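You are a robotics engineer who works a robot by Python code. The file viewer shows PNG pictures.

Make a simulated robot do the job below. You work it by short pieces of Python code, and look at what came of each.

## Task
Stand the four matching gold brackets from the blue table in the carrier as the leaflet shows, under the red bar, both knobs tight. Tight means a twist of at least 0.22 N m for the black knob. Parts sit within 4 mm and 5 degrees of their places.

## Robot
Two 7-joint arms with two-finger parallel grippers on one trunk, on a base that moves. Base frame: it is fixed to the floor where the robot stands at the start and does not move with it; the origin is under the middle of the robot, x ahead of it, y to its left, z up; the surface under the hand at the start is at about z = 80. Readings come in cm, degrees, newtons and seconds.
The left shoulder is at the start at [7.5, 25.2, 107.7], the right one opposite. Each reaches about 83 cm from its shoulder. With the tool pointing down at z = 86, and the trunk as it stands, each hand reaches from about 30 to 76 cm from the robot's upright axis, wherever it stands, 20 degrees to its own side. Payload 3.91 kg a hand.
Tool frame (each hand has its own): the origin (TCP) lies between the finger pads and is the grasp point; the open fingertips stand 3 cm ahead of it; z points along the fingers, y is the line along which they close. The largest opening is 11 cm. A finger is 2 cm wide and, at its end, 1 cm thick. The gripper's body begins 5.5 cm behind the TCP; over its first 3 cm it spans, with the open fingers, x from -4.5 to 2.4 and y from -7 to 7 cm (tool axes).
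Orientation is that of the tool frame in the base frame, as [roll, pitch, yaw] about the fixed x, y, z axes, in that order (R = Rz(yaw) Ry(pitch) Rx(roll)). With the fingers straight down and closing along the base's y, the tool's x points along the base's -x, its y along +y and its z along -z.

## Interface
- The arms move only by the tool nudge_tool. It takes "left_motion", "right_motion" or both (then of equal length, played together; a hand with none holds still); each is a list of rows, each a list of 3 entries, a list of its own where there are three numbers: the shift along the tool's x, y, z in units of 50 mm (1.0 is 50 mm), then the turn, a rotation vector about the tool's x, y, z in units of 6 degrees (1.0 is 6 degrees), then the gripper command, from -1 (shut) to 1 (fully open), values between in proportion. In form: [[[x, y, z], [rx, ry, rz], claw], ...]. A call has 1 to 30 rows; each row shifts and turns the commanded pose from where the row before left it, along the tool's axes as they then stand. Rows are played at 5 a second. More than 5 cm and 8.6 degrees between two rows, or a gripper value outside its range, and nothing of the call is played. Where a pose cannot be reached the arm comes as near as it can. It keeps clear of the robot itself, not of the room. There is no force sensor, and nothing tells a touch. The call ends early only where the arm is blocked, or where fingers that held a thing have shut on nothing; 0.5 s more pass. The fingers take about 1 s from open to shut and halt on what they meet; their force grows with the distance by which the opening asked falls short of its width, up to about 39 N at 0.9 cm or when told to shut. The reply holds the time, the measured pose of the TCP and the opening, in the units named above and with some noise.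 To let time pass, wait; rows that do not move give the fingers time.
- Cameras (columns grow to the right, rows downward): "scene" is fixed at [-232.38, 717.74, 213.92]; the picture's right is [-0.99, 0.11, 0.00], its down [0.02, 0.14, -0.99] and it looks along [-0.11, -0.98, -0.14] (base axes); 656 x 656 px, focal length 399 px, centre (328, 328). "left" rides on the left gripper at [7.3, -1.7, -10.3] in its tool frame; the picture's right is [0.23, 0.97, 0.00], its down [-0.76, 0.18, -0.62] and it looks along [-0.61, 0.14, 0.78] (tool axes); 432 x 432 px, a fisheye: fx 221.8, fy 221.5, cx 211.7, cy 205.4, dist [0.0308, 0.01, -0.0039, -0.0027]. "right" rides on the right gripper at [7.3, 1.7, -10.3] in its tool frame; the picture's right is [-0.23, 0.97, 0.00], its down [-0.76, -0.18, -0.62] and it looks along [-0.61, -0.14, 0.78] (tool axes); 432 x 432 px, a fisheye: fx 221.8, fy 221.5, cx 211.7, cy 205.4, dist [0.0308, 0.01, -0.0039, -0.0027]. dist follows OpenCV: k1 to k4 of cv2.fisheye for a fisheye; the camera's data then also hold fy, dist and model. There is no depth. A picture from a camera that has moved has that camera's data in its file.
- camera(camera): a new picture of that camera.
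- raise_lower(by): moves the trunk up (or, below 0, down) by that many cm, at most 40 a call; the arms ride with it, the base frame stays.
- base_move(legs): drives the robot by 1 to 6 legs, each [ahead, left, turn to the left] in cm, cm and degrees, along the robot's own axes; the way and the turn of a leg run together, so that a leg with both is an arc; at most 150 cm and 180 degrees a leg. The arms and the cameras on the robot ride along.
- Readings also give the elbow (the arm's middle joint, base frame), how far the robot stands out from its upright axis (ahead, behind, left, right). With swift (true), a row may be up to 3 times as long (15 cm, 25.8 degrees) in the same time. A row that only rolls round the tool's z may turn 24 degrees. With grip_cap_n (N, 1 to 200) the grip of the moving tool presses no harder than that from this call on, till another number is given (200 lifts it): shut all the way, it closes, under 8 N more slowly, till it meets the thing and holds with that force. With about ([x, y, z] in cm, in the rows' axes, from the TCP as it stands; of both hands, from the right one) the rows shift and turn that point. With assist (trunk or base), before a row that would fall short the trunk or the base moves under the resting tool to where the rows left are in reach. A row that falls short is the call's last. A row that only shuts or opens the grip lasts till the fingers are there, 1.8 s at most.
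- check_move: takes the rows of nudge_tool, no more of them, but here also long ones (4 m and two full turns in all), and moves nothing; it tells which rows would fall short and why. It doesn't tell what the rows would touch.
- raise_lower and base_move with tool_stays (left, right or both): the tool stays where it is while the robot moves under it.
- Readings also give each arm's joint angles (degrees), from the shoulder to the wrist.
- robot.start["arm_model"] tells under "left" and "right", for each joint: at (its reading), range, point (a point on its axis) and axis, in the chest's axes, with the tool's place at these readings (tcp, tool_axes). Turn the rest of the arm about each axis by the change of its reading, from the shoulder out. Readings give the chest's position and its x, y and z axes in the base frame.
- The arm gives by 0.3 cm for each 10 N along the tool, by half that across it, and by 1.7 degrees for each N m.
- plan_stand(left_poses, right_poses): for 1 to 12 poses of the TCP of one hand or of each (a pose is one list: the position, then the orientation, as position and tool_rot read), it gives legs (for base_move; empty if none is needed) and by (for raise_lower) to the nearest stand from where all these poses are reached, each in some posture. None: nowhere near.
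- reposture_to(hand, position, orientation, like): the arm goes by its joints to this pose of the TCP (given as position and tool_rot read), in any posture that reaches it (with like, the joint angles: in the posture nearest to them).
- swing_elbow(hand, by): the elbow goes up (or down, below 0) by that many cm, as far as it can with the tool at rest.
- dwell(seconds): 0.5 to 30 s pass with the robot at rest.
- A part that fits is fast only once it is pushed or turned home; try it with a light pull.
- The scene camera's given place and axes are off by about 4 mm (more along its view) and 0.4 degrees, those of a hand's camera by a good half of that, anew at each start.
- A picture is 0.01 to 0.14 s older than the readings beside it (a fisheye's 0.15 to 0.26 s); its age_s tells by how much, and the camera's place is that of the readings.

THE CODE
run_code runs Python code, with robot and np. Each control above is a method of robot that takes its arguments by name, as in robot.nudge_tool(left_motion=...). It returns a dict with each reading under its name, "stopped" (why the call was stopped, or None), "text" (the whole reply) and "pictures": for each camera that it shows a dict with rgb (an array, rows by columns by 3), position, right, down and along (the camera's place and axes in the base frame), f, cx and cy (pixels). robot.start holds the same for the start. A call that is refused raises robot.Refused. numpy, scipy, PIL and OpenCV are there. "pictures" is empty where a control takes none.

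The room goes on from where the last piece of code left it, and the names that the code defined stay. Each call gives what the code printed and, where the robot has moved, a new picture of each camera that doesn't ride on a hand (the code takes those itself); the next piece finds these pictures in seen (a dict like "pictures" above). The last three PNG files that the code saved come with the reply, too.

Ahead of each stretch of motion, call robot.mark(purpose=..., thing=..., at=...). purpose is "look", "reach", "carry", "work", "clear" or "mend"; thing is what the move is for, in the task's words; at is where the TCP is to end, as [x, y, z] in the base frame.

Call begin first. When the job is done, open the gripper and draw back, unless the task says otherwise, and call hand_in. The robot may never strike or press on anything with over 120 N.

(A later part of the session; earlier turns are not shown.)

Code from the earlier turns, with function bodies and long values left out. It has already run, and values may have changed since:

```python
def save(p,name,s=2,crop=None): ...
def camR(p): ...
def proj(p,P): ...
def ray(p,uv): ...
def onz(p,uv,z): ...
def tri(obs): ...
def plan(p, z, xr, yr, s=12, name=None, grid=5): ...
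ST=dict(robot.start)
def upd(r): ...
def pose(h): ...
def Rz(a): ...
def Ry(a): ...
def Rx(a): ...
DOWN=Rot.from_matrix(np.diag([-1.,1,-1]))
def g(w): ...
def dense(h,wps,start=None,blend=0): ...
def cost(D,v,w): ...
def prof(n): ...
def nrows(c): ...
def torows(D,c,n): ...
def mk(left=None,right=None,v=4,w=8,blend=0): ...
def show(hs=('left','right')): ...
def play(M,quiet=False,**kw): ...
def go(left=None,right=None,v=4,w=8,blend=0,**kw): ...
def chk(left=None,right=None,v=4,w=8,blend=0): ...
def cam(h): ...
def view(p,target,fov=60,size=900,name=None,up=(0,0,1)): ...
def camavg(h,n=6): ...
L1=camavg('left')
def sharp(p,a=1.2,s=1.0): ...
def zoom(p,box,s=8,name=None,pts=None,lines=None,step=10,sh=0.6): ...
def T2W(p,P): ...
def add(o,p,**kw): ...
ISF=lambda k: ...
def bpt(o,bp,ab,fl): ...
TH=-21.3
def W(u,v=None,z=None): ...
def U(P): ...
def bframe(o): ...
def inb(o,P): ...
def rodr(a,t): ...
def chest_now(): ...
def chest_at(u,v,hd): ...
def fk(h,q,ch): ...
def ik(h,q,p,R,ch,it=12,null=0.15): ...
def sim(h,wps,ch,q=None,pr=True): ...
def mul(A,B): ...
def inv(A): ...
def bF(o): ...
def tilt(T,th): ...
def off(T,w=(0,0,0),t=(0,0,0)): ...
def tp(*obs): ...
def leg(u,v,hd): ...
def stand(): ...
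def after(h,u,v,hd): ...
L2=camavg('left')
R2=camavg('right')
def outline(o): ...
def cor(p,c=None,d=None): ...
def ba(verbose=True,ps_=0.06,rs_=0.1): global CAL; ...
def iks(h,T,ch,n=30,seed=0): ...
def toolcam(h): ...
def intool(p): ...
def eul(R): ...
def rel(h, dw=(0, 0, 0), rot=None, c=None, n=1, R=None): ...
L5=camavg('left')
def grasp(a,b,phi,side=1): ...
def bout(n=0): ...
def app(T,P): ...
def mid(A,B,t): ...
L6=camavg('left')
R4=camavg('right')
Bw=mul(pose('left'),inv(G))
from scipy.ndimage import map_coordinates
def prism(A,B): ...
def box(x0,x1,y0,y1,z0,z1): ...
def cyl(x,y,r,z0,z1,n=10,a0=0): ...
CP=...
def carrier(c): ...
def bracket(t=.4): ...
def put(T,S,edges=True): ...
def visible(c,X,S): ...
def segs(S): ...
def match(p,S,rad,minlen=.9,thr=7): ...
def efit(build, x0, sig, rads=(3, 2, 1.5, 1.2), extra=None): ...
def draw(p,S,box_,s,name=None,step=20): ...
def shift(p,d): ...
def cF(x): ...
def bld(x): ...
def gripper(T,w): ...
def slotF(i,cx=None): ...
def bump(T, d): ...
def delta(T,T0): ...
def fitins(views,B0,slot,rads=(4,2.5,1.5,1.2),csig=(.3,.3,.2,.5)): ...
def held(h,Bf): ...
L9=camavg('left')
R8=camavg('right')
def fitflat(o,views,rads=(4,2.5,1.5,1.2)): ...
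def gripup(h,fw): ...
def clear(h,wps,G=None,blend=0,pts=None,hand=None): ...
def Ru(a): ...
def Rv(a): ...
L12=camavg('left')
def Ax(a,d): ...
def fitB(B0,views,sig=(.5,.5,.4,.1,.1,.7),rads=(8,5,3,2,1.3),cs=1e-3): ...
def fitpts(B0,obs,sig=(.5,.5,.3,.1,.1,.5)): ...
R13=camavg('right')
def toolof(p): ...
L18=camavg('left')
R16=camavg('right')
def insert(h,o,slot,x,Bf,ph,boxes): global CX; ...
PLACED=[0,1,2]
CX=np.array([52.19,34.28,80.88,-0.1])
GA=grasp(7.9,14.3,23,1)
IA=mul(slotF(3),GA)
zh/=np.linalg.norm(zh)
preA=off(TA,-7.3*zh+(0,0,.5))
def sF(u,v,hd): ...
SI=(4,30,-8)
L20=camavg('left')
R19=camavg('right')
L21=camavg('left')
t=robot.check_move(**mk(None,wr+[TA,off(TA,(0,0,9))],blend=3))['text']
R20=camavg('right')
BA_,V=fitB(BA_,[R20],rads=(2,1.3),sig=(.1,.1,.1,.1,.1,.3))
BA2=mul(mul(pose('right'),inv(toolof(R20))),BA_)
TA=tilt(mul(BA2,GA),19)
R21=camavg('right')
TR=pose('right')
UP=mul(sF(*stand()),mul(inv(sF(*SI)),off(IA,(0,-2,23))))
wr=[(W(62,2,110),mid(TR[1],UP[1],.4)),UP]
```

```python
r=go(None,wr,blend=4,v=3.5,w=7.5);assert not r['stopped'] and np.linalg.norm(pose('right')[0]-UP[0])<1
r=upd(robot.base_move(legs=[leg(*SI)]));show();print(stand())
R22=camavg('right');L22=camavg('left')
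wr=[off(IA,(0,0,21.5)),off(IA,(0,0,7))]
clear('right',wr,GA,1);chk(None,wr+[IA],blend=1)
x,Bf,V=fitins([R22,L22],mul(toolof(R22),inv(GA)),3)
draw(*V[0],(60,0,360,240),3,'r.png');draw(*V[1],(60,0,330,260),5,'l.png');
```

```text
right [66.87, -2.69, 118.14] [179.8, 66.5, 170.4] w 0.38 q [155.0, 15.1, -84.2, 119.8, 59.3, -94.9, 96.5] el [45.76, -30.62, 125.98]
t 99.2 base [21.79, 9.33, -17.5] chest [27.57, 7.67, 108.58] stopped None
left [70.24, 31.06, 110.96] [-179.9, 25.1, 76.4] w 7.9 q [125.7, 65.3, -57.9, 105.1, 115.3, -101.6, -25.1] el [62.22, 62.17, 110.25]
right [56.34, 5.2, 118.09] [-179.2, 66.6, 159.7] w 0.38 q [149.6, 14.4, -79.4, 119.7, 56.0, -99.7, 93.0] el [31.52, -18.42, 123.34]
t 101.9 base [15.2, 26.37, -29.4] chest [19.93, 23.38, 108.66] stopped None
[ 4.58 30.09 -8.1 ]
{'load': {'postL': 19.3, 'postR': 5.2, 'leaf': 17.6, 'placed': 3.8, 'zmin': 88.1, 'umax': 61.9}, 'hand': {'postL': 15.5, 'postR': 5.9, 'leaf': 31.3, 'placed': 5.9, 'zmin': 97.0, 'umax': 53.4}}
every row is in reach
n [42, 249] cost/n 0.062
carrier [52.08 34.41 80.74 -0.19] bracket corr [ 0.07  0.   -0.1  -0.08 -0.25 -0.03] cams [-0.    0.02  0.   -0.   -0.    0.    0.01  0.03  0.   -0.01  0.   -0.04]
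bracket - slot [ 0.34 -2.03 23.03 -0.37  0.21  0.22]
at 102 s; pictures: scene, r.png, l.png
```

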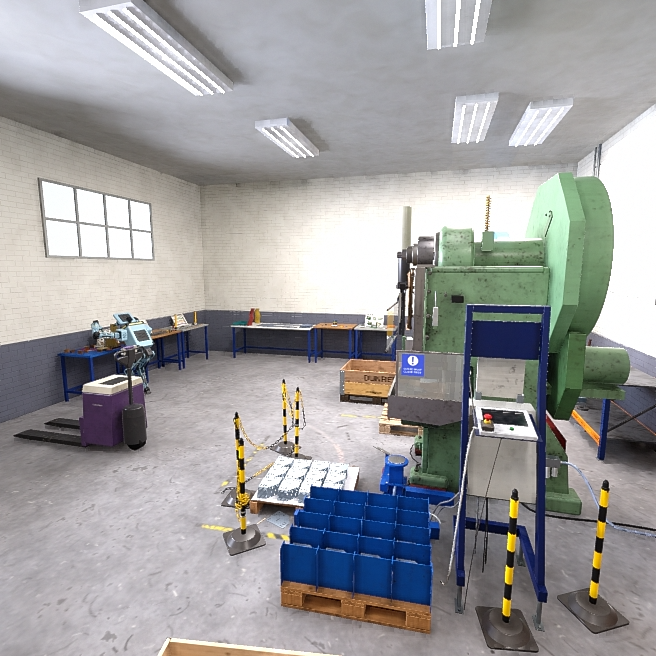

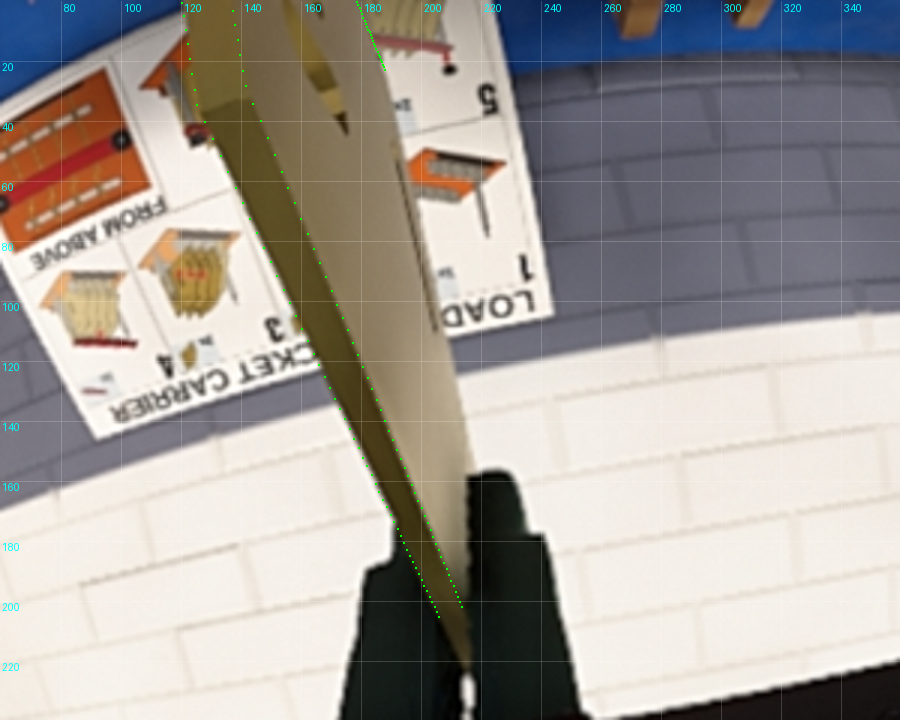

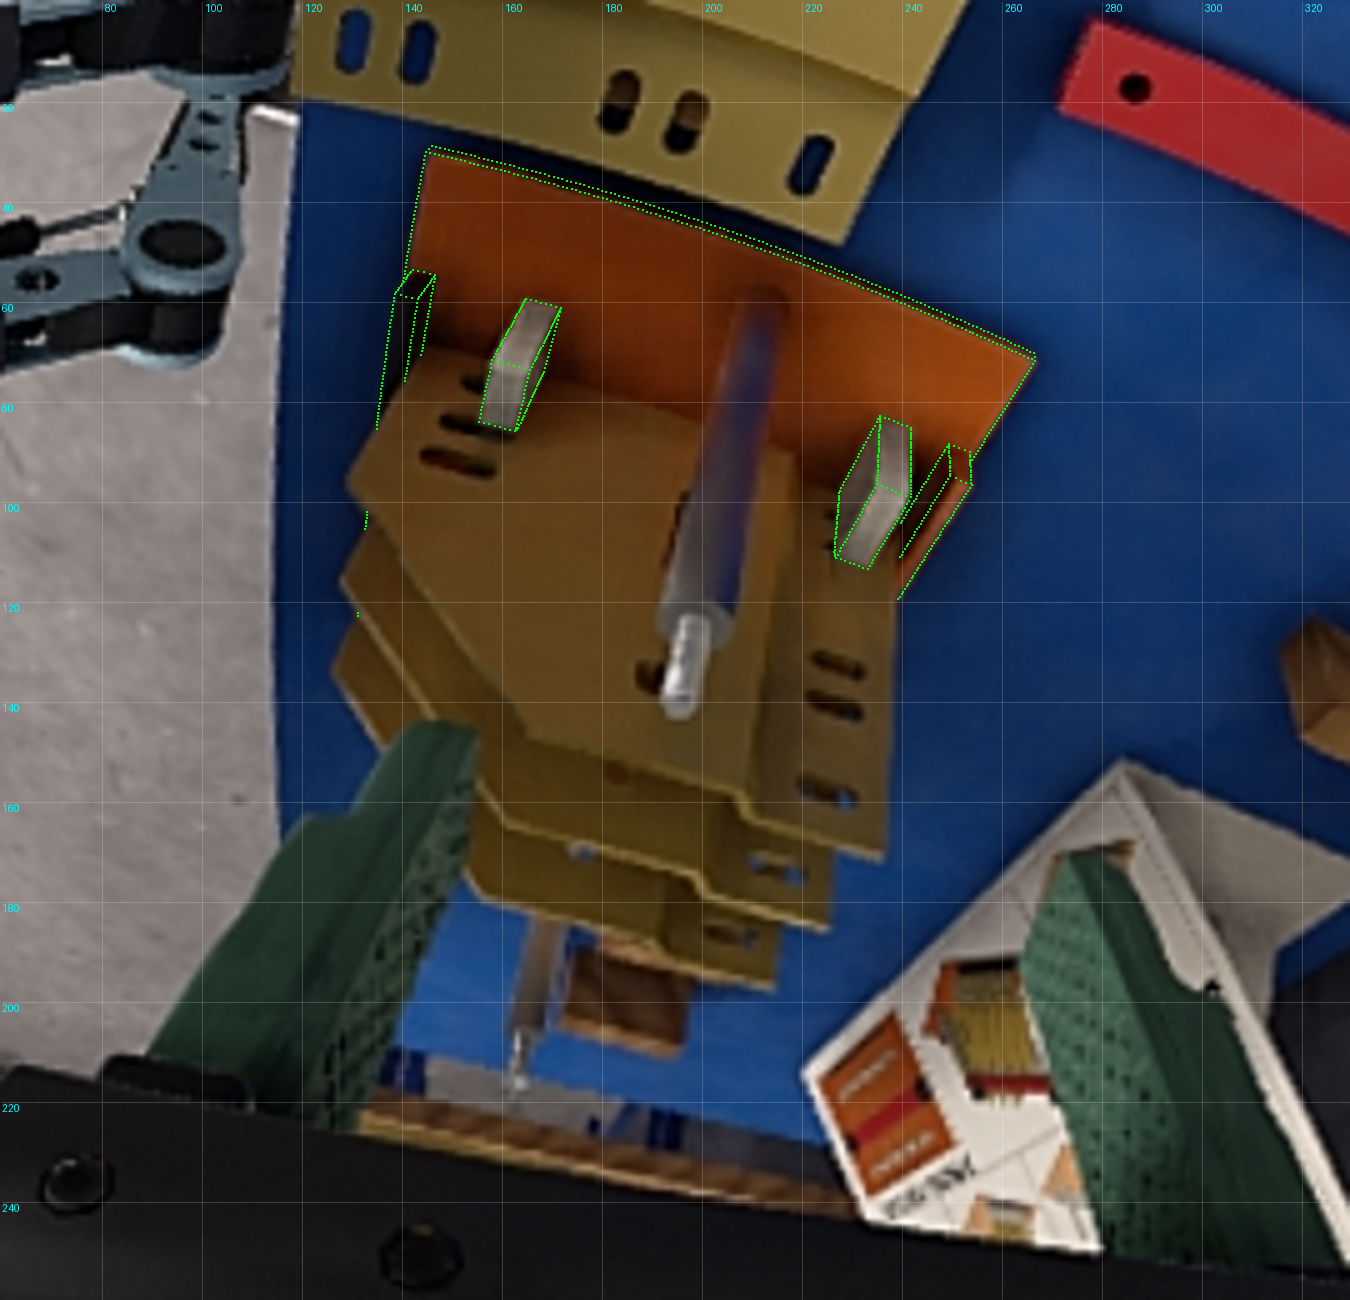

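```python
wr=[off(IA,(0,0,21.5)),off(IA,(0,0,6.2))]
go([(W(52,54,111.5),Rz(TH-86)*Ry(-31)*DOWN,1)],wr,blend=1,v=3)
R23=camavg('right');L23=camavg('left')
x,Bf,V=fitins([R23,L23],mul(toolof(R23),inv(GA)),3)
draw(*V[0],(40,0,340,200),5,'r.png');draw(*V[1],(100,0,300,230),6,'l.png');
```

```text
left [67.93, 31.46, 111.52] [179.9, 31.1, 72.7] w 10.78 q [123.5, 69.1, -55.3, 108.7, 120.9, -97.2, -27.5] el [60.93, 63.93, 109.79]
right [56.95, 7.04, 101.6] [180.0, 66.6, 158.7] w 0.38 q [136.5, 7.7, -98.3, 127.0, 36.3, -101.5, 110.7] el [36.5, -16.41, 116.0]
t 104.6 base [15.19, 26.39, -29.4] chest [19.93, 23.37, 108.7] stopped None
n [56, 354] cost/n 0.057
carrier [52.19 34.37 80.79 -0.  ] bracket corr [ 0.2  -0.03 -0.18 -0.12 -0.86  0.08] cams [-0.01 -0.01  0.04 -0.01 -0.05  0.02 -0.04  0.02 -0.04  0.   -0.08 -0.08]
bracket - slot [ 0.18 -0.09  6.25 -0.16 -0.6   0.  ]
at 105 s; pictures: scene, r.png, l.png
```

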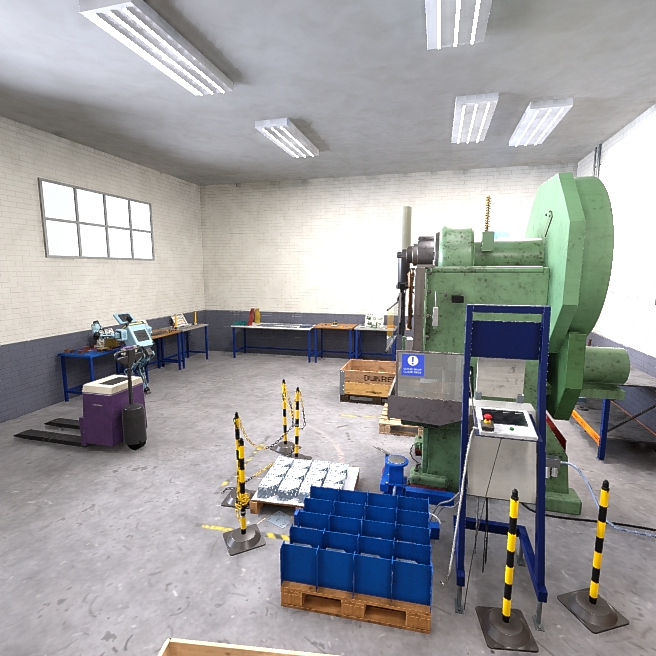

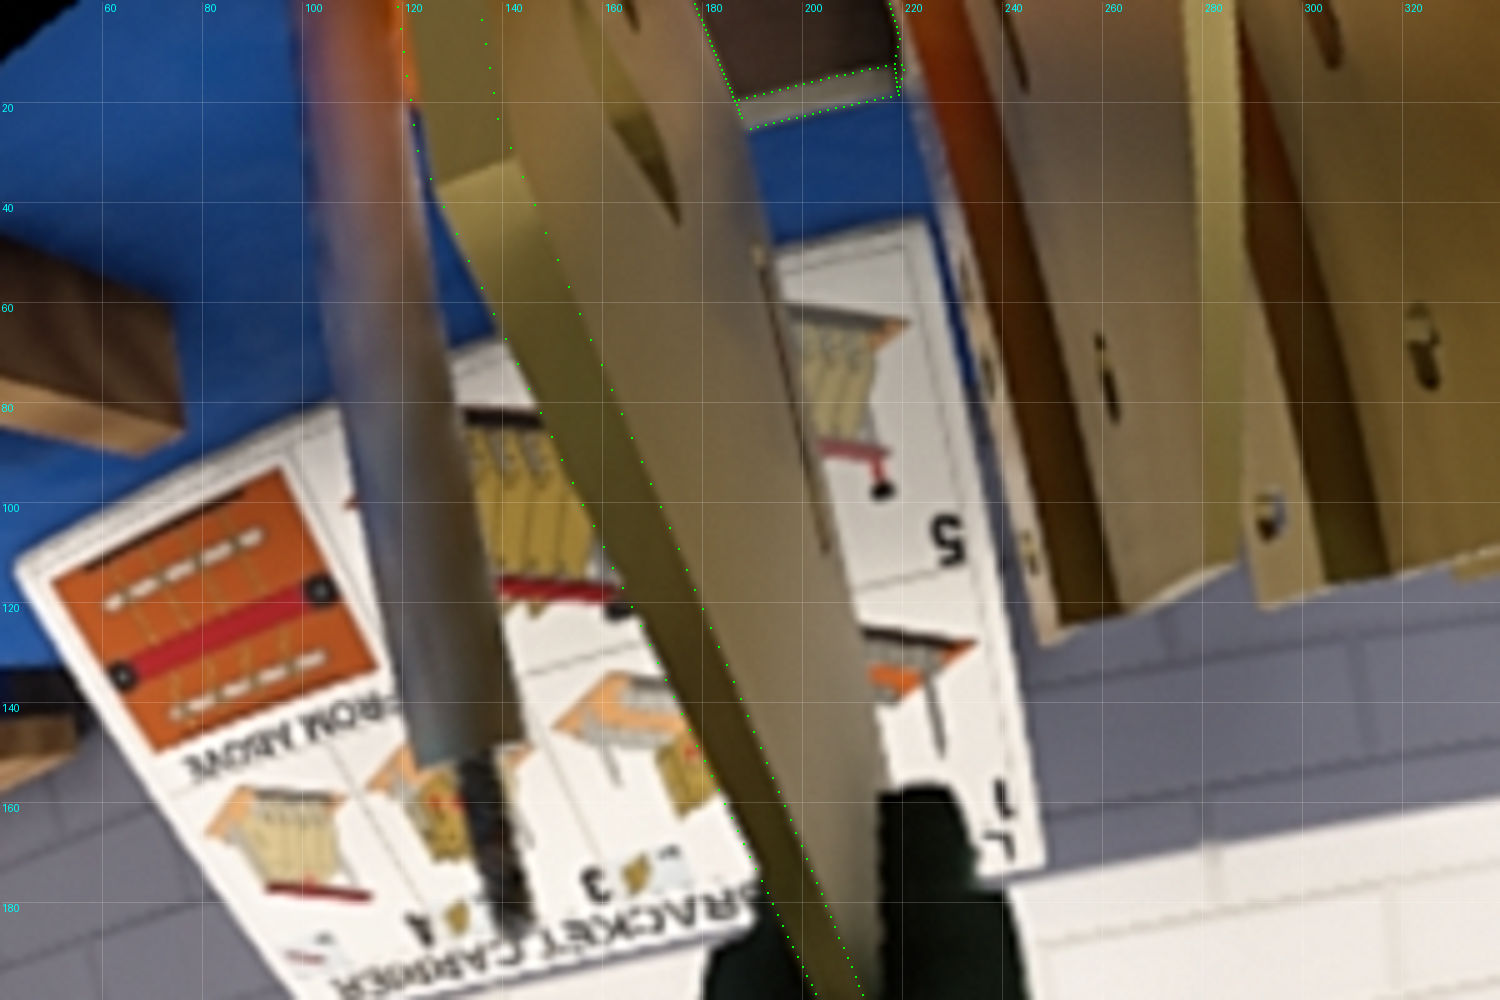

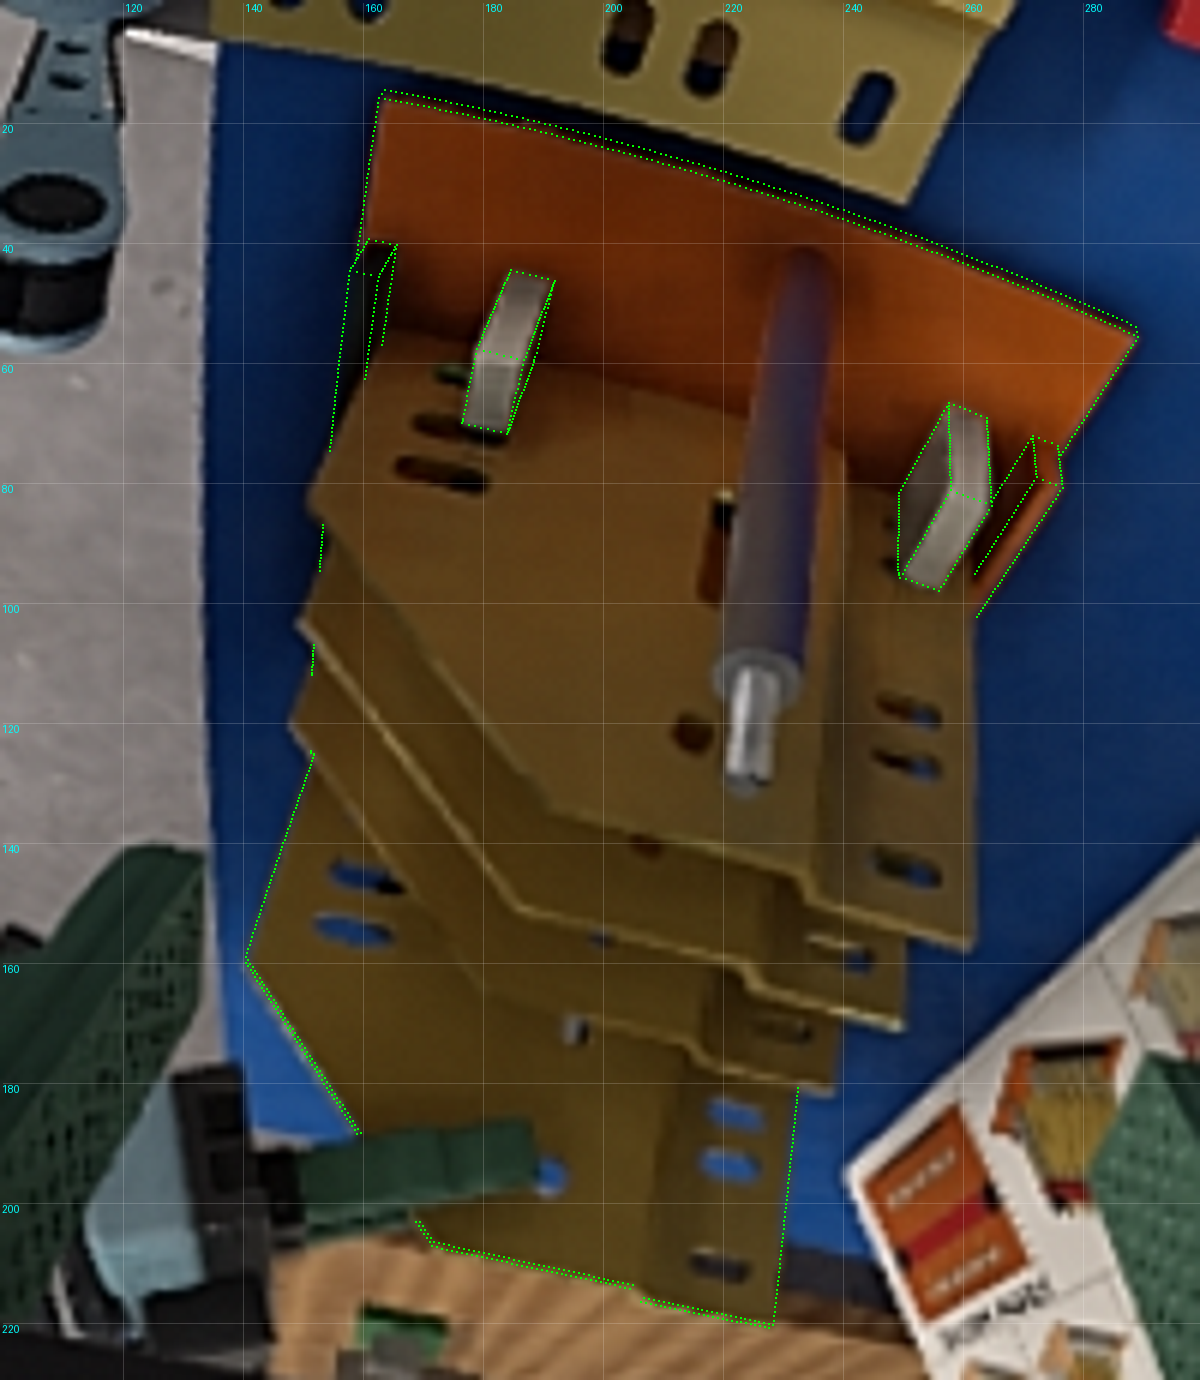

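```python
CP.update(pr=.95,sr=.39,zs=16.6,zt=19.4)
def cylv(T,c,x,y,r,z0,z1,top=True,sides=True,n=12):
    cc=app(inv(T),c);d=cc[:2]-[x,y];D=np.linalg.norm(d);a=np.arctan2(d[1],d[0]);b=np.arccos(min(.99,r/D))
    t=np.r_[np.linspace(a-b,a+b,n//2,endpoint=False),np.linspace(a+b,a-b+2*np.pi,n//2,endpoint=False)]
    P=np.c_[x+r*np.cos(t),y+r*np.sin(t)];V=np.vstack([np.c_[P,t*0+z0],np.c_[P,t*0+z1]]);E=[(0,n),(n//2,n+n//2)] if sides and D>r*1.5 else []
    if top:
        tg=np.c_[-np.sin(t),np.cos(t),t*0]*.02;V=np.vstack([V,V[n:]-tg,V[n:]+tg]);E+=[(2*n+i,3*n+i) for i in range(n)]
    return app(T,V),E
def carrierV(T,c,p):
    S=put(T,carrier(c)[:-4])
    for s in(1,-1): S+=[cylv(T,p['position'],c['pu'],s*c['pv'],c['pr'],0,c['zs']),cylv(T,p['position'],c['pu'],s*c['pv'],c['sr'],c['zs'],c['zt'],n=8)]
    return S
def match(p,S,rad,minlen=.9,thr=7):
    Sg=segs(S);L=np.linalg.norm(Sg[:,1]-Sg[:,0],axis=1);ii=[];tt=[]
    for i,l in enumerate(L):
        if l>=minlen: n=max(2,int(l/.45));ii+=[i]*n;tt+=list(np.linspace(.25/l,1-.25/l,n))
        elif abs(l-.04)<.003: ii+=[i];tt+=[.5]
    ii=np.array(ii);tt=np.array(tt);D=Sg[ii,1]-Sg[ii,0];X=Sg[ii,0]+D*tt[:,None]
    uv=proj(p,X);tg=proj(p,X+.05*D/L[ii,None])-uv;tg/=np.linalg.norm(tg,axis=1,keepdims=True)+1e-9;nn=np.c_[-tg[:,1],tg[:,0]]
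    ok=visible(p['position'],X,S)&(uv.min(1)>2)&(uv.max(1)<429)&(np.hypot(uv[:,0]-211.7,uv[:,1]-205.4)<250)
    s=np.arange(-rad,rad+.01,.125);im=p['rgb'].astype(float)
    def smp(o):
        Q=uv[:,None]+nn[:,None]*(s+o)[None,:,None]
        return sum(np.stack([map_coordinates(im[...,k],[Q[...,1]+j*tg[:,1:],Q[...,0]+j*tg[:,:1]],order=1,mode='nearest') for k in range(3)],-1) for j in(-.8,0,.8))/3
    Gd=np.linalg.norm(smp(.4)+smp(.8)-smp(-.4)-smp(-.8),axis=-1)/2
    pk=(Gd[:,1:-1]>=Gd[:,2:])&(Gd[:,1:-1]>=Gd[:,:-2]);sc=np.where(pk,Gd[:,1:-1]*np.exp(-.5*(s[1:-1]/(.6*rad))**2),0);k=sc.argmax(1)+1
    gm=Gd[np.arange(len(k)),k];ok&=(sc.max(1)>0)&(gm>thr)
    return ii[ok],tt[ok],(uv+nn*s[k][:,None])[ok],nn[ok],np.sqrt(np.clip(gm[ok]/50,0,1))
VW=[(L6,.4,[],[Bw]),(L12,.4,[0],[off(slotF(1),(-.4,.3,6.6))]),(L18,3.5,[0,1],[off(slotF(2),(0,.6,7.5))]),(L21,7.9,[0,1,2],[]),(L22,7.9,[0,1,2],[]),(R4,11,[],[Bw]),(R8,11,[0],[]),(R16,.4,[0,1],[off(slotF(2),(0,.5,7.5))]),(R19,5,[0,1,2],[]),(L1,11,[],[])]
kp=['pu','pv','pr','sr','zs','zt']
def bld(x):
    c=dict(CP);c.update(zip(kp,x[:6]));out=[]
    for i,(p,w,pl,ex) in enumerate(VW):
        q=shift(p,x[6+6*i:12+6*i]);S=carrierV(cF(CX),c,q)+OCC[i];out.append((q,S))
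    return out
OCC=[gripper(p['pose'],w)+[s for T in [slotF(i) for i in pl]+ex for s in put(T,bracket(),False)] for p,w,pl,ex in VW]
xp,sd=efit(bld,[CP[k] for k in kp]+[0]*6*len(VW),[.2,.2,.1,.05,.3,.3]+([.2]*3+[.25]*3)*len(VW),(3,2,1.3));print(dict(zip(kp,xp[:6].round(2))),sd[:6]);print(xp[6:].reshape(-1,6))
CP.update(zip(kp,xp[:6].tolist()))
def fitins(views,B0,slot,rads=(4,2.5,1.5,1.2),csig=(.3,.3,.2,.15)):
    hands=[s for h in('left','right') for s in gripper(pose(h),ST[h+'_grip_width'])]
    def bld(x):
        S=put(bump(B0,x[4:10]),bracket())+hands
        for i in PLACED: S+=put(slotF(i,x),bracket(),False)
        Q=[shift(p,x[10+6*i:16+6*i]) for i,p in enumerate(views)]
        return [(q,S+carrierV(cF(x),CP,q)) for q in Q]
    x,sd=efit(bld,np.r_[CX,np.zeros(6+6*len(views))],list(csig)+[.6,.15,.5,.5,2,.6]+[.1,.1,.1,.15,.15,.15]*len(views),rads)
    B=bump(B0,x[4:10]);print('carrier',x[:4],'bracket corr',x[4:10],'cams',x[10:]);print('bracket - slot',delta(B,slotF(slot,x)))
    return x,B,bld(x)
B=bld(xp);draw(*B[4],(160,90,240,160),10,'p.png')
x,Bf,V=fitins([R23,L23],Bf,3);draw(*V[0],(40,0,340,200),4,'r.png');
```

```text
n [545, 745, 634, 319, 413, 878, 778, 588, 534, 608] cost/n 0.061
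{'pu': np.float64(1.51), 'pv': np.float64(12.52), 'pr': np.float64(0.9), 'sr': np.float64(0.4), 'zs': np.float64(16.83), 'zt': np.float64(19.55)} [0.01 0.01 0.   0.01 0.02 0.03]
[[ 0.04  0.1  -0.03 -0.15  0.04 -0.07]
 [-0.21  0.06  0.13  0.06  0.16 -0.02]
 [ 0.08  0.03 -0.02 -0.12  0.08 -0.07]
 [-0.14  0.11  0.05 -0.15 -0.   -0.03]
 [ 0.11  0.18  0.   -0.09  0.03 -0.21]
 [-0.07 -0.04  0.07 -0.08  0.03  0.13]
 [-0.11  0.04  0.13 -0.12  0.01  0.17]
 [-0.31 -0.06  0.02  0.23  0.21  0.36]
 [-0.07 -0.08  0.17 -0.06 -0.11  0.08]
 [-0.07  0.09 -0.13  0.17 -0.07  0.11]]
n [143, 451] cost/n 0.059
carrier [52.16 34.38 80.82 -0.07] bracket corr [-0.01 -0.02 -0.   -0.03 -0.02 -0.05] cams [-0.02 -0.02  0.08 -0.01 -0.12  0.04 -0.07 -0.01 -0.05 -0.03 -0.08 -0.04]
bracket - slot [ 0.21 -0.13  6.21 -0.2  -0.62  0.02]
at 105 s; pictures: p.png, r.png
```

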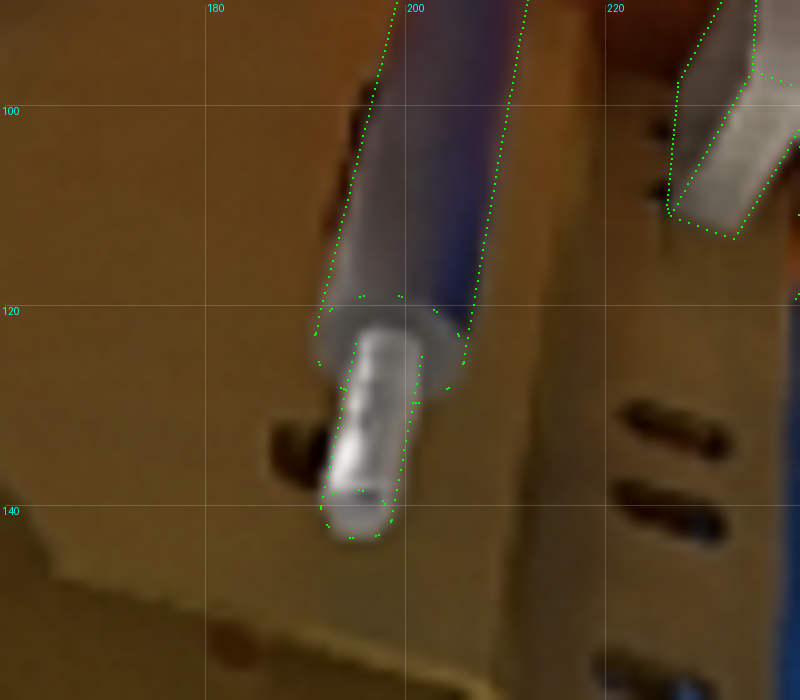

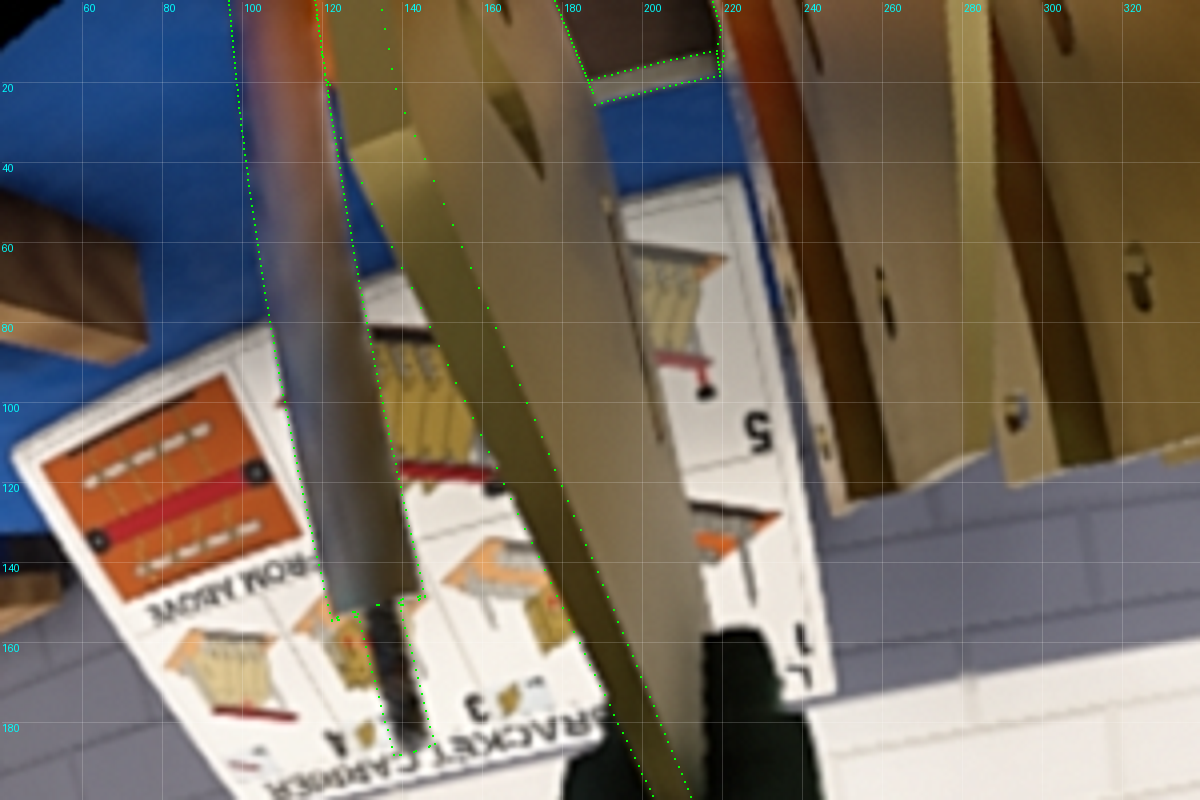

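```python
x,Bf,R24,L24=insert('right','left',3,x,Bf,R23,[(40,0,340,240),(100,0,300,230)])
```

```text
right [56.82, 7.03, 98.1] [179.7, 66.3, 158.0] w 0.38 q [132.9, 6.5, -101.8, 126.7, 32.1, -102.2, 112.9] el [37.2, -16.21, 113.62]
t 106.1 base [15.19, 26.4, -29.4] chest [19.94, 23.37, 108.7] stopped None
n [165, 458] cost/n 0.064
carrier [52.21 34.4  80.67 -0.08] bracket corr [ 0.04 -0.01  0.18  0.02  0.24 -0.05] cams [-0.02  0.08  0.07 -0.13 -0.01 -0.08 -0.02 -0.08 -0.03  0.02 -0.03 -0.05]
bracket - slot [ 0.12  0.06  3.33  0.   -0.   -0.44]
at 106 s; pictures: scene, a.png, b.png
```

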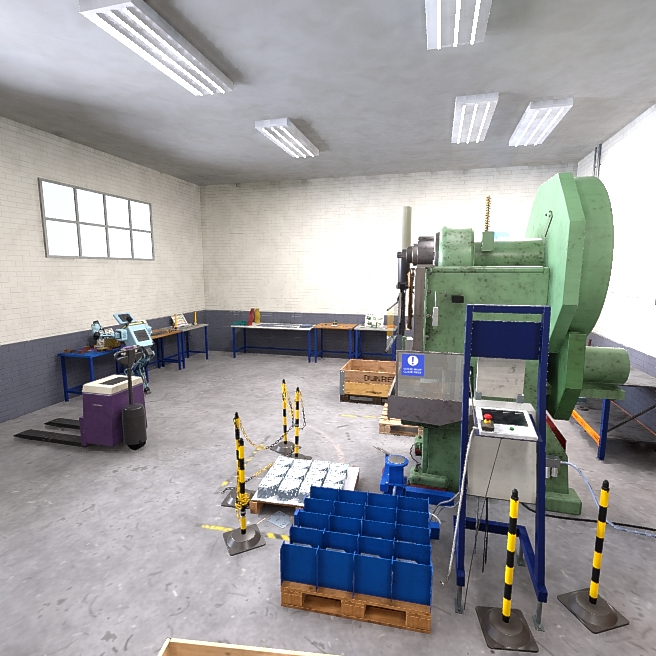

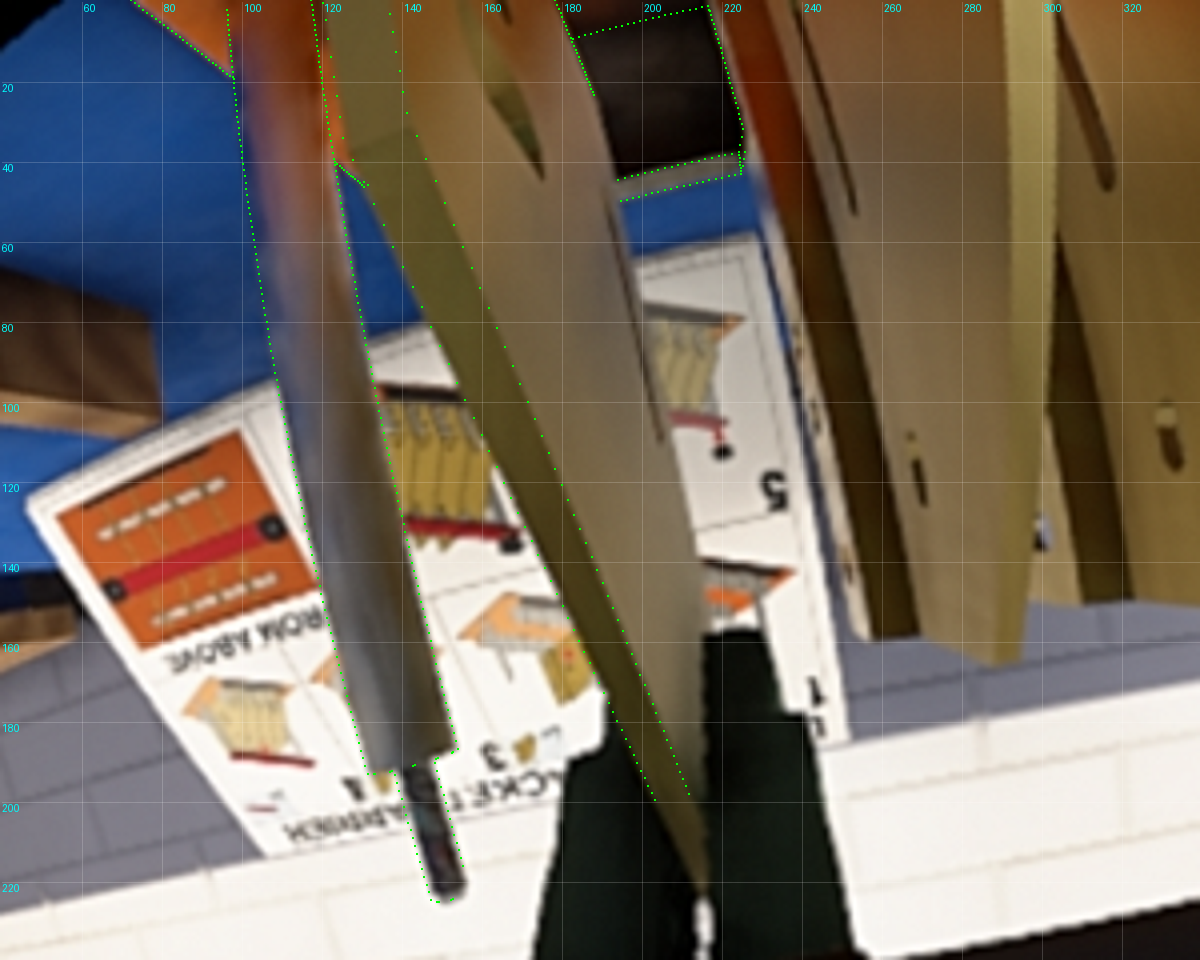

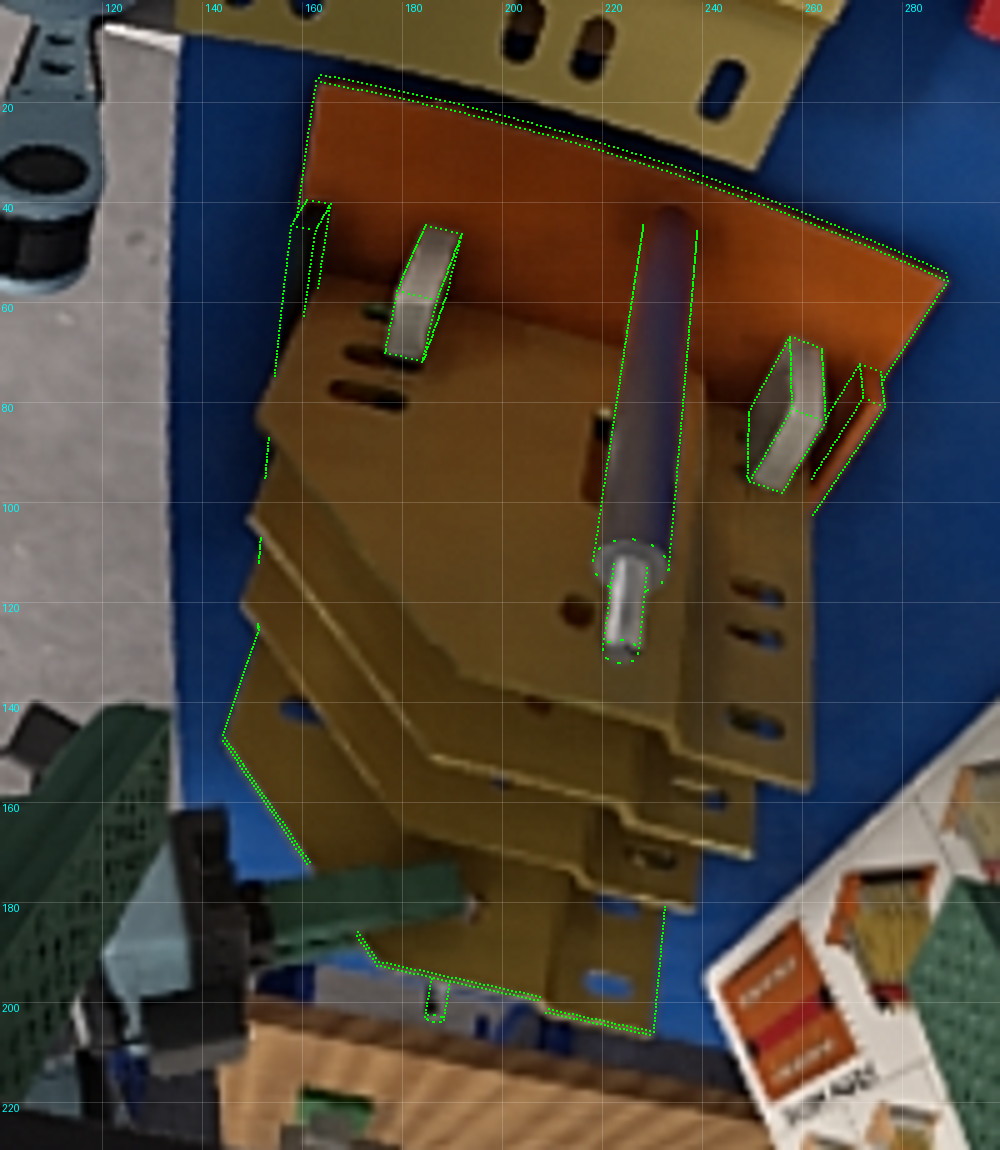

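```python
Gc=mul(inv(Bf),toolof(R24));p0=pose('right')[0]
play({'right_motion':rel('right',(-.1,0,-.5),rot=(0,0,.3))+rel('right',(0,0,-2.55),n=4)});print(U(pose('right')[0]-p0))
R25=camavg('right');L25=camavg('left')
x,Bf,V=fitins([R25,L25],mul(toolof(R25),inv(Gc)),3)
draw(*V[0],(40,0,340,260),3,'a.png');draw(*V[1],(100,0,300,230),5,'b.png')
zoom(L20,(125,75,295,130),8,'bar.png');
```

```text
right [56.91, 7.21, 95.31] [-179.9, 66.2, 158.6] w 0.38 q [130.6, 5.3, -105.7, 126.1, 28.5, -101.9, 115.1] el [37.68, -15.86, 112.22]
t 107.6 base [15.19, 26.39, -29.4] chest [19.94, 23.35, 108.66] stopped None
[ 0.02  0.2  -2.79]
n [181, 466] cost/n 0.062
carrier [52.2  34.34 80.84 -0.09] bracket corr [-0.1   0.05 -0.04 -0.07  0.27 -0.  ] cams [-0.03 -0.05  0.04 -0.05  0.01 -0.02 -0.05  0.02 -0.04 -0.04 -0.08 -0.03]
bracket - slot [-0.04  0.12  0.19 -0.15  0.23 -0.12]
at 108 s; pictures: scene, a.png, b.png, bar.png
```

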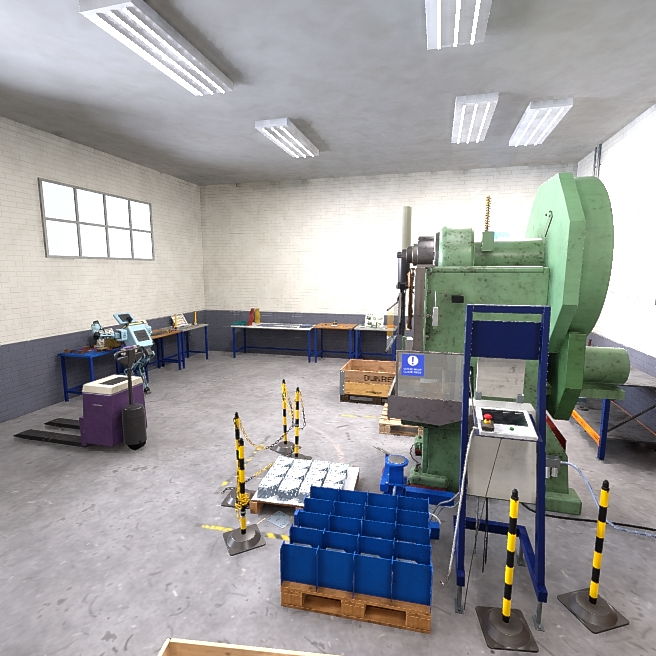

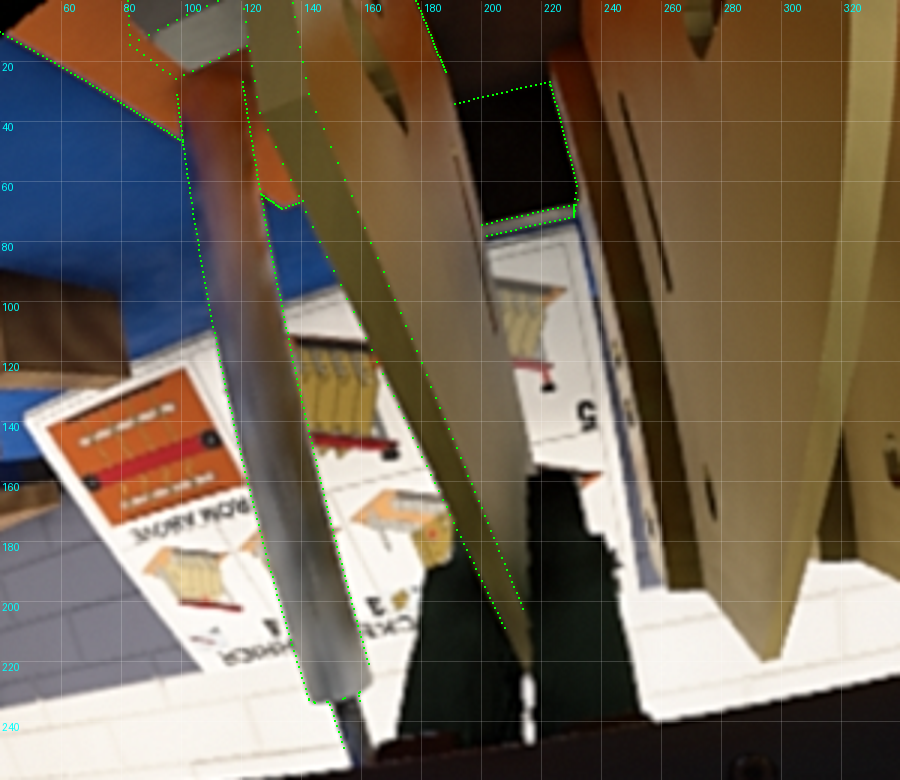

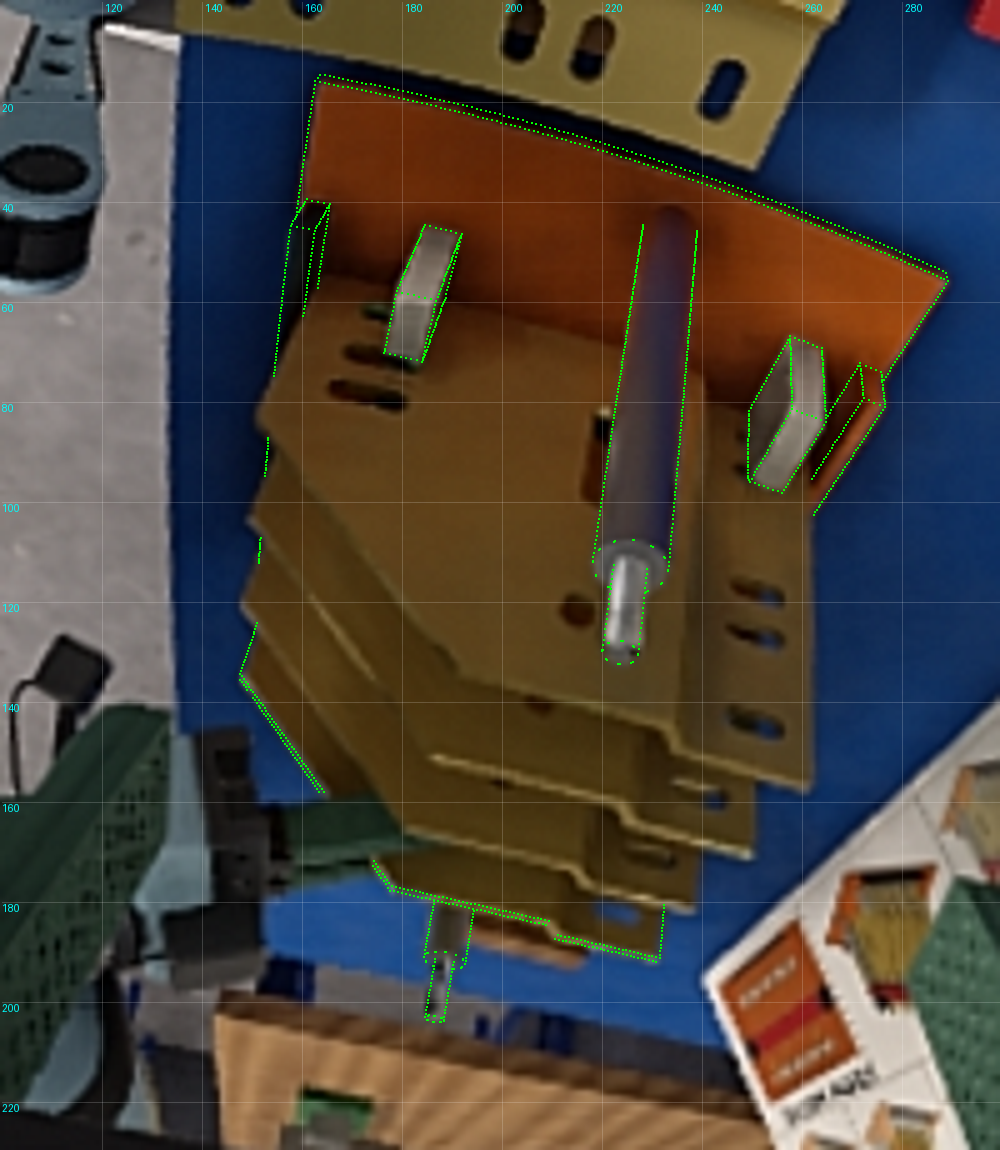

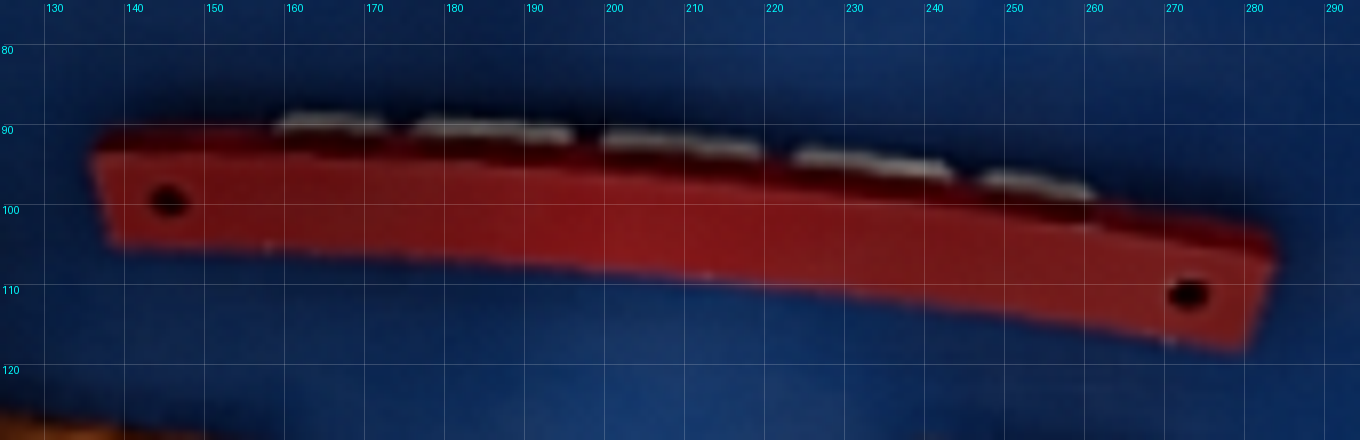

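```python
PLACED=[0,1,2,3]
BR=dict(hl=14.2,hw=1.35,t=1.0,pw=1.2,pd=1.0,hr=.5,ho=12.52,pe=10.0,gp=.35)
def barS(T,p,b=BR):
    S=[box(-b['hl'],b['hl'],-b['hw'],b['hw'],-b['t'],0)]
    e=[-b['pe']-b['gp'],-6.92,-2.305,2.305,6.92,b['pe']+b['gp']]
    for i in range(5): S.append(box(e[i]+b['gp'],e[i+1]-b['gp'],-b['pw'],b['pw'],-b['t']-b['pd'],-b['t']))
    S=put(T,S)
    for s in(1,-1): S.append(cylv(T,p['position'],s*b['ho'],0,b['hr'],-.01,0.005,sides=False))
    return S
VB=[(L20,7.9),(L21,7.9),(L9,5.1),(L2,11),(L5,.4),(R2,11),(L22,7.9),(R13,4.1)];kb=list(BR)
def bld(x):
    b=dict(zip(kb,x[4:4+len(kb)]));Q=[shift(p,x[4+len(kb)+6*i:][:6]) for i,(p,w) in enumerate(VB)]
    return [(q,barS(cF(x),q,b)+gripper(q['pose'],w)) for q,(p,w) in zip(Q,VB)]
xb,sd=efit(bld,[72.9,61.0,82.2,7.5]+[BR[k] for k in kb]+[0]*6*len(VB),[.5,.5,.3,1]+[.2]*len(kb)+([.15]*3+[.2]*3)*len(VB),(4,3,2,1.3));print(xb[:4],dict(zip(kb,xb[4:].round(2).tolist())));print(xb[4+len(kb):].reshape(-1,6))
B=bld(xb);draw(*B[0],(125,75,295,130),8,'a.png');draw(*B[4],(100,100,210,235),8,'b.png');draw(*B[6],(265,0,432,140),7,'c.png');
```

```text
n [278, 159, 172, 228, 256, 126, 234, 246] cost/n 0.044
[72.96 60.94 82.28  7.18] {'hl': 14.35, 'hw': 1.55, 't': 1.07, 'pw': 1.32, 'pd': 1.09, 'hr': 0.44, 'ho': 12.56, 'pe': 9.94, 'gp': 0.41}
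[[-0.02  0.07 -0.07 -0.08 -0.01 -0.07]
 [-0.07 -0.    0.08 -0.03 -0.19 -0.02]
 [ 0.13  0.04  0.04 -0.09  0.21  0.02]
 [ 0.02  0.05  0.08 -0.18  0.04  0.02]
 [-0.2   0.1  -0.03 -0.05 -0.28 -0.23]
 [-0.04  0.02  0.08 -0.12 -0.04 -0.02]
 [ 0.01  0.02  0.07  0.02 -0.09 -0.02]
 [ 0.06 -0.06  0.04 -0.03  0.03  0.16]]
at 108 s; pictures: a.png, b.png, c.png
```

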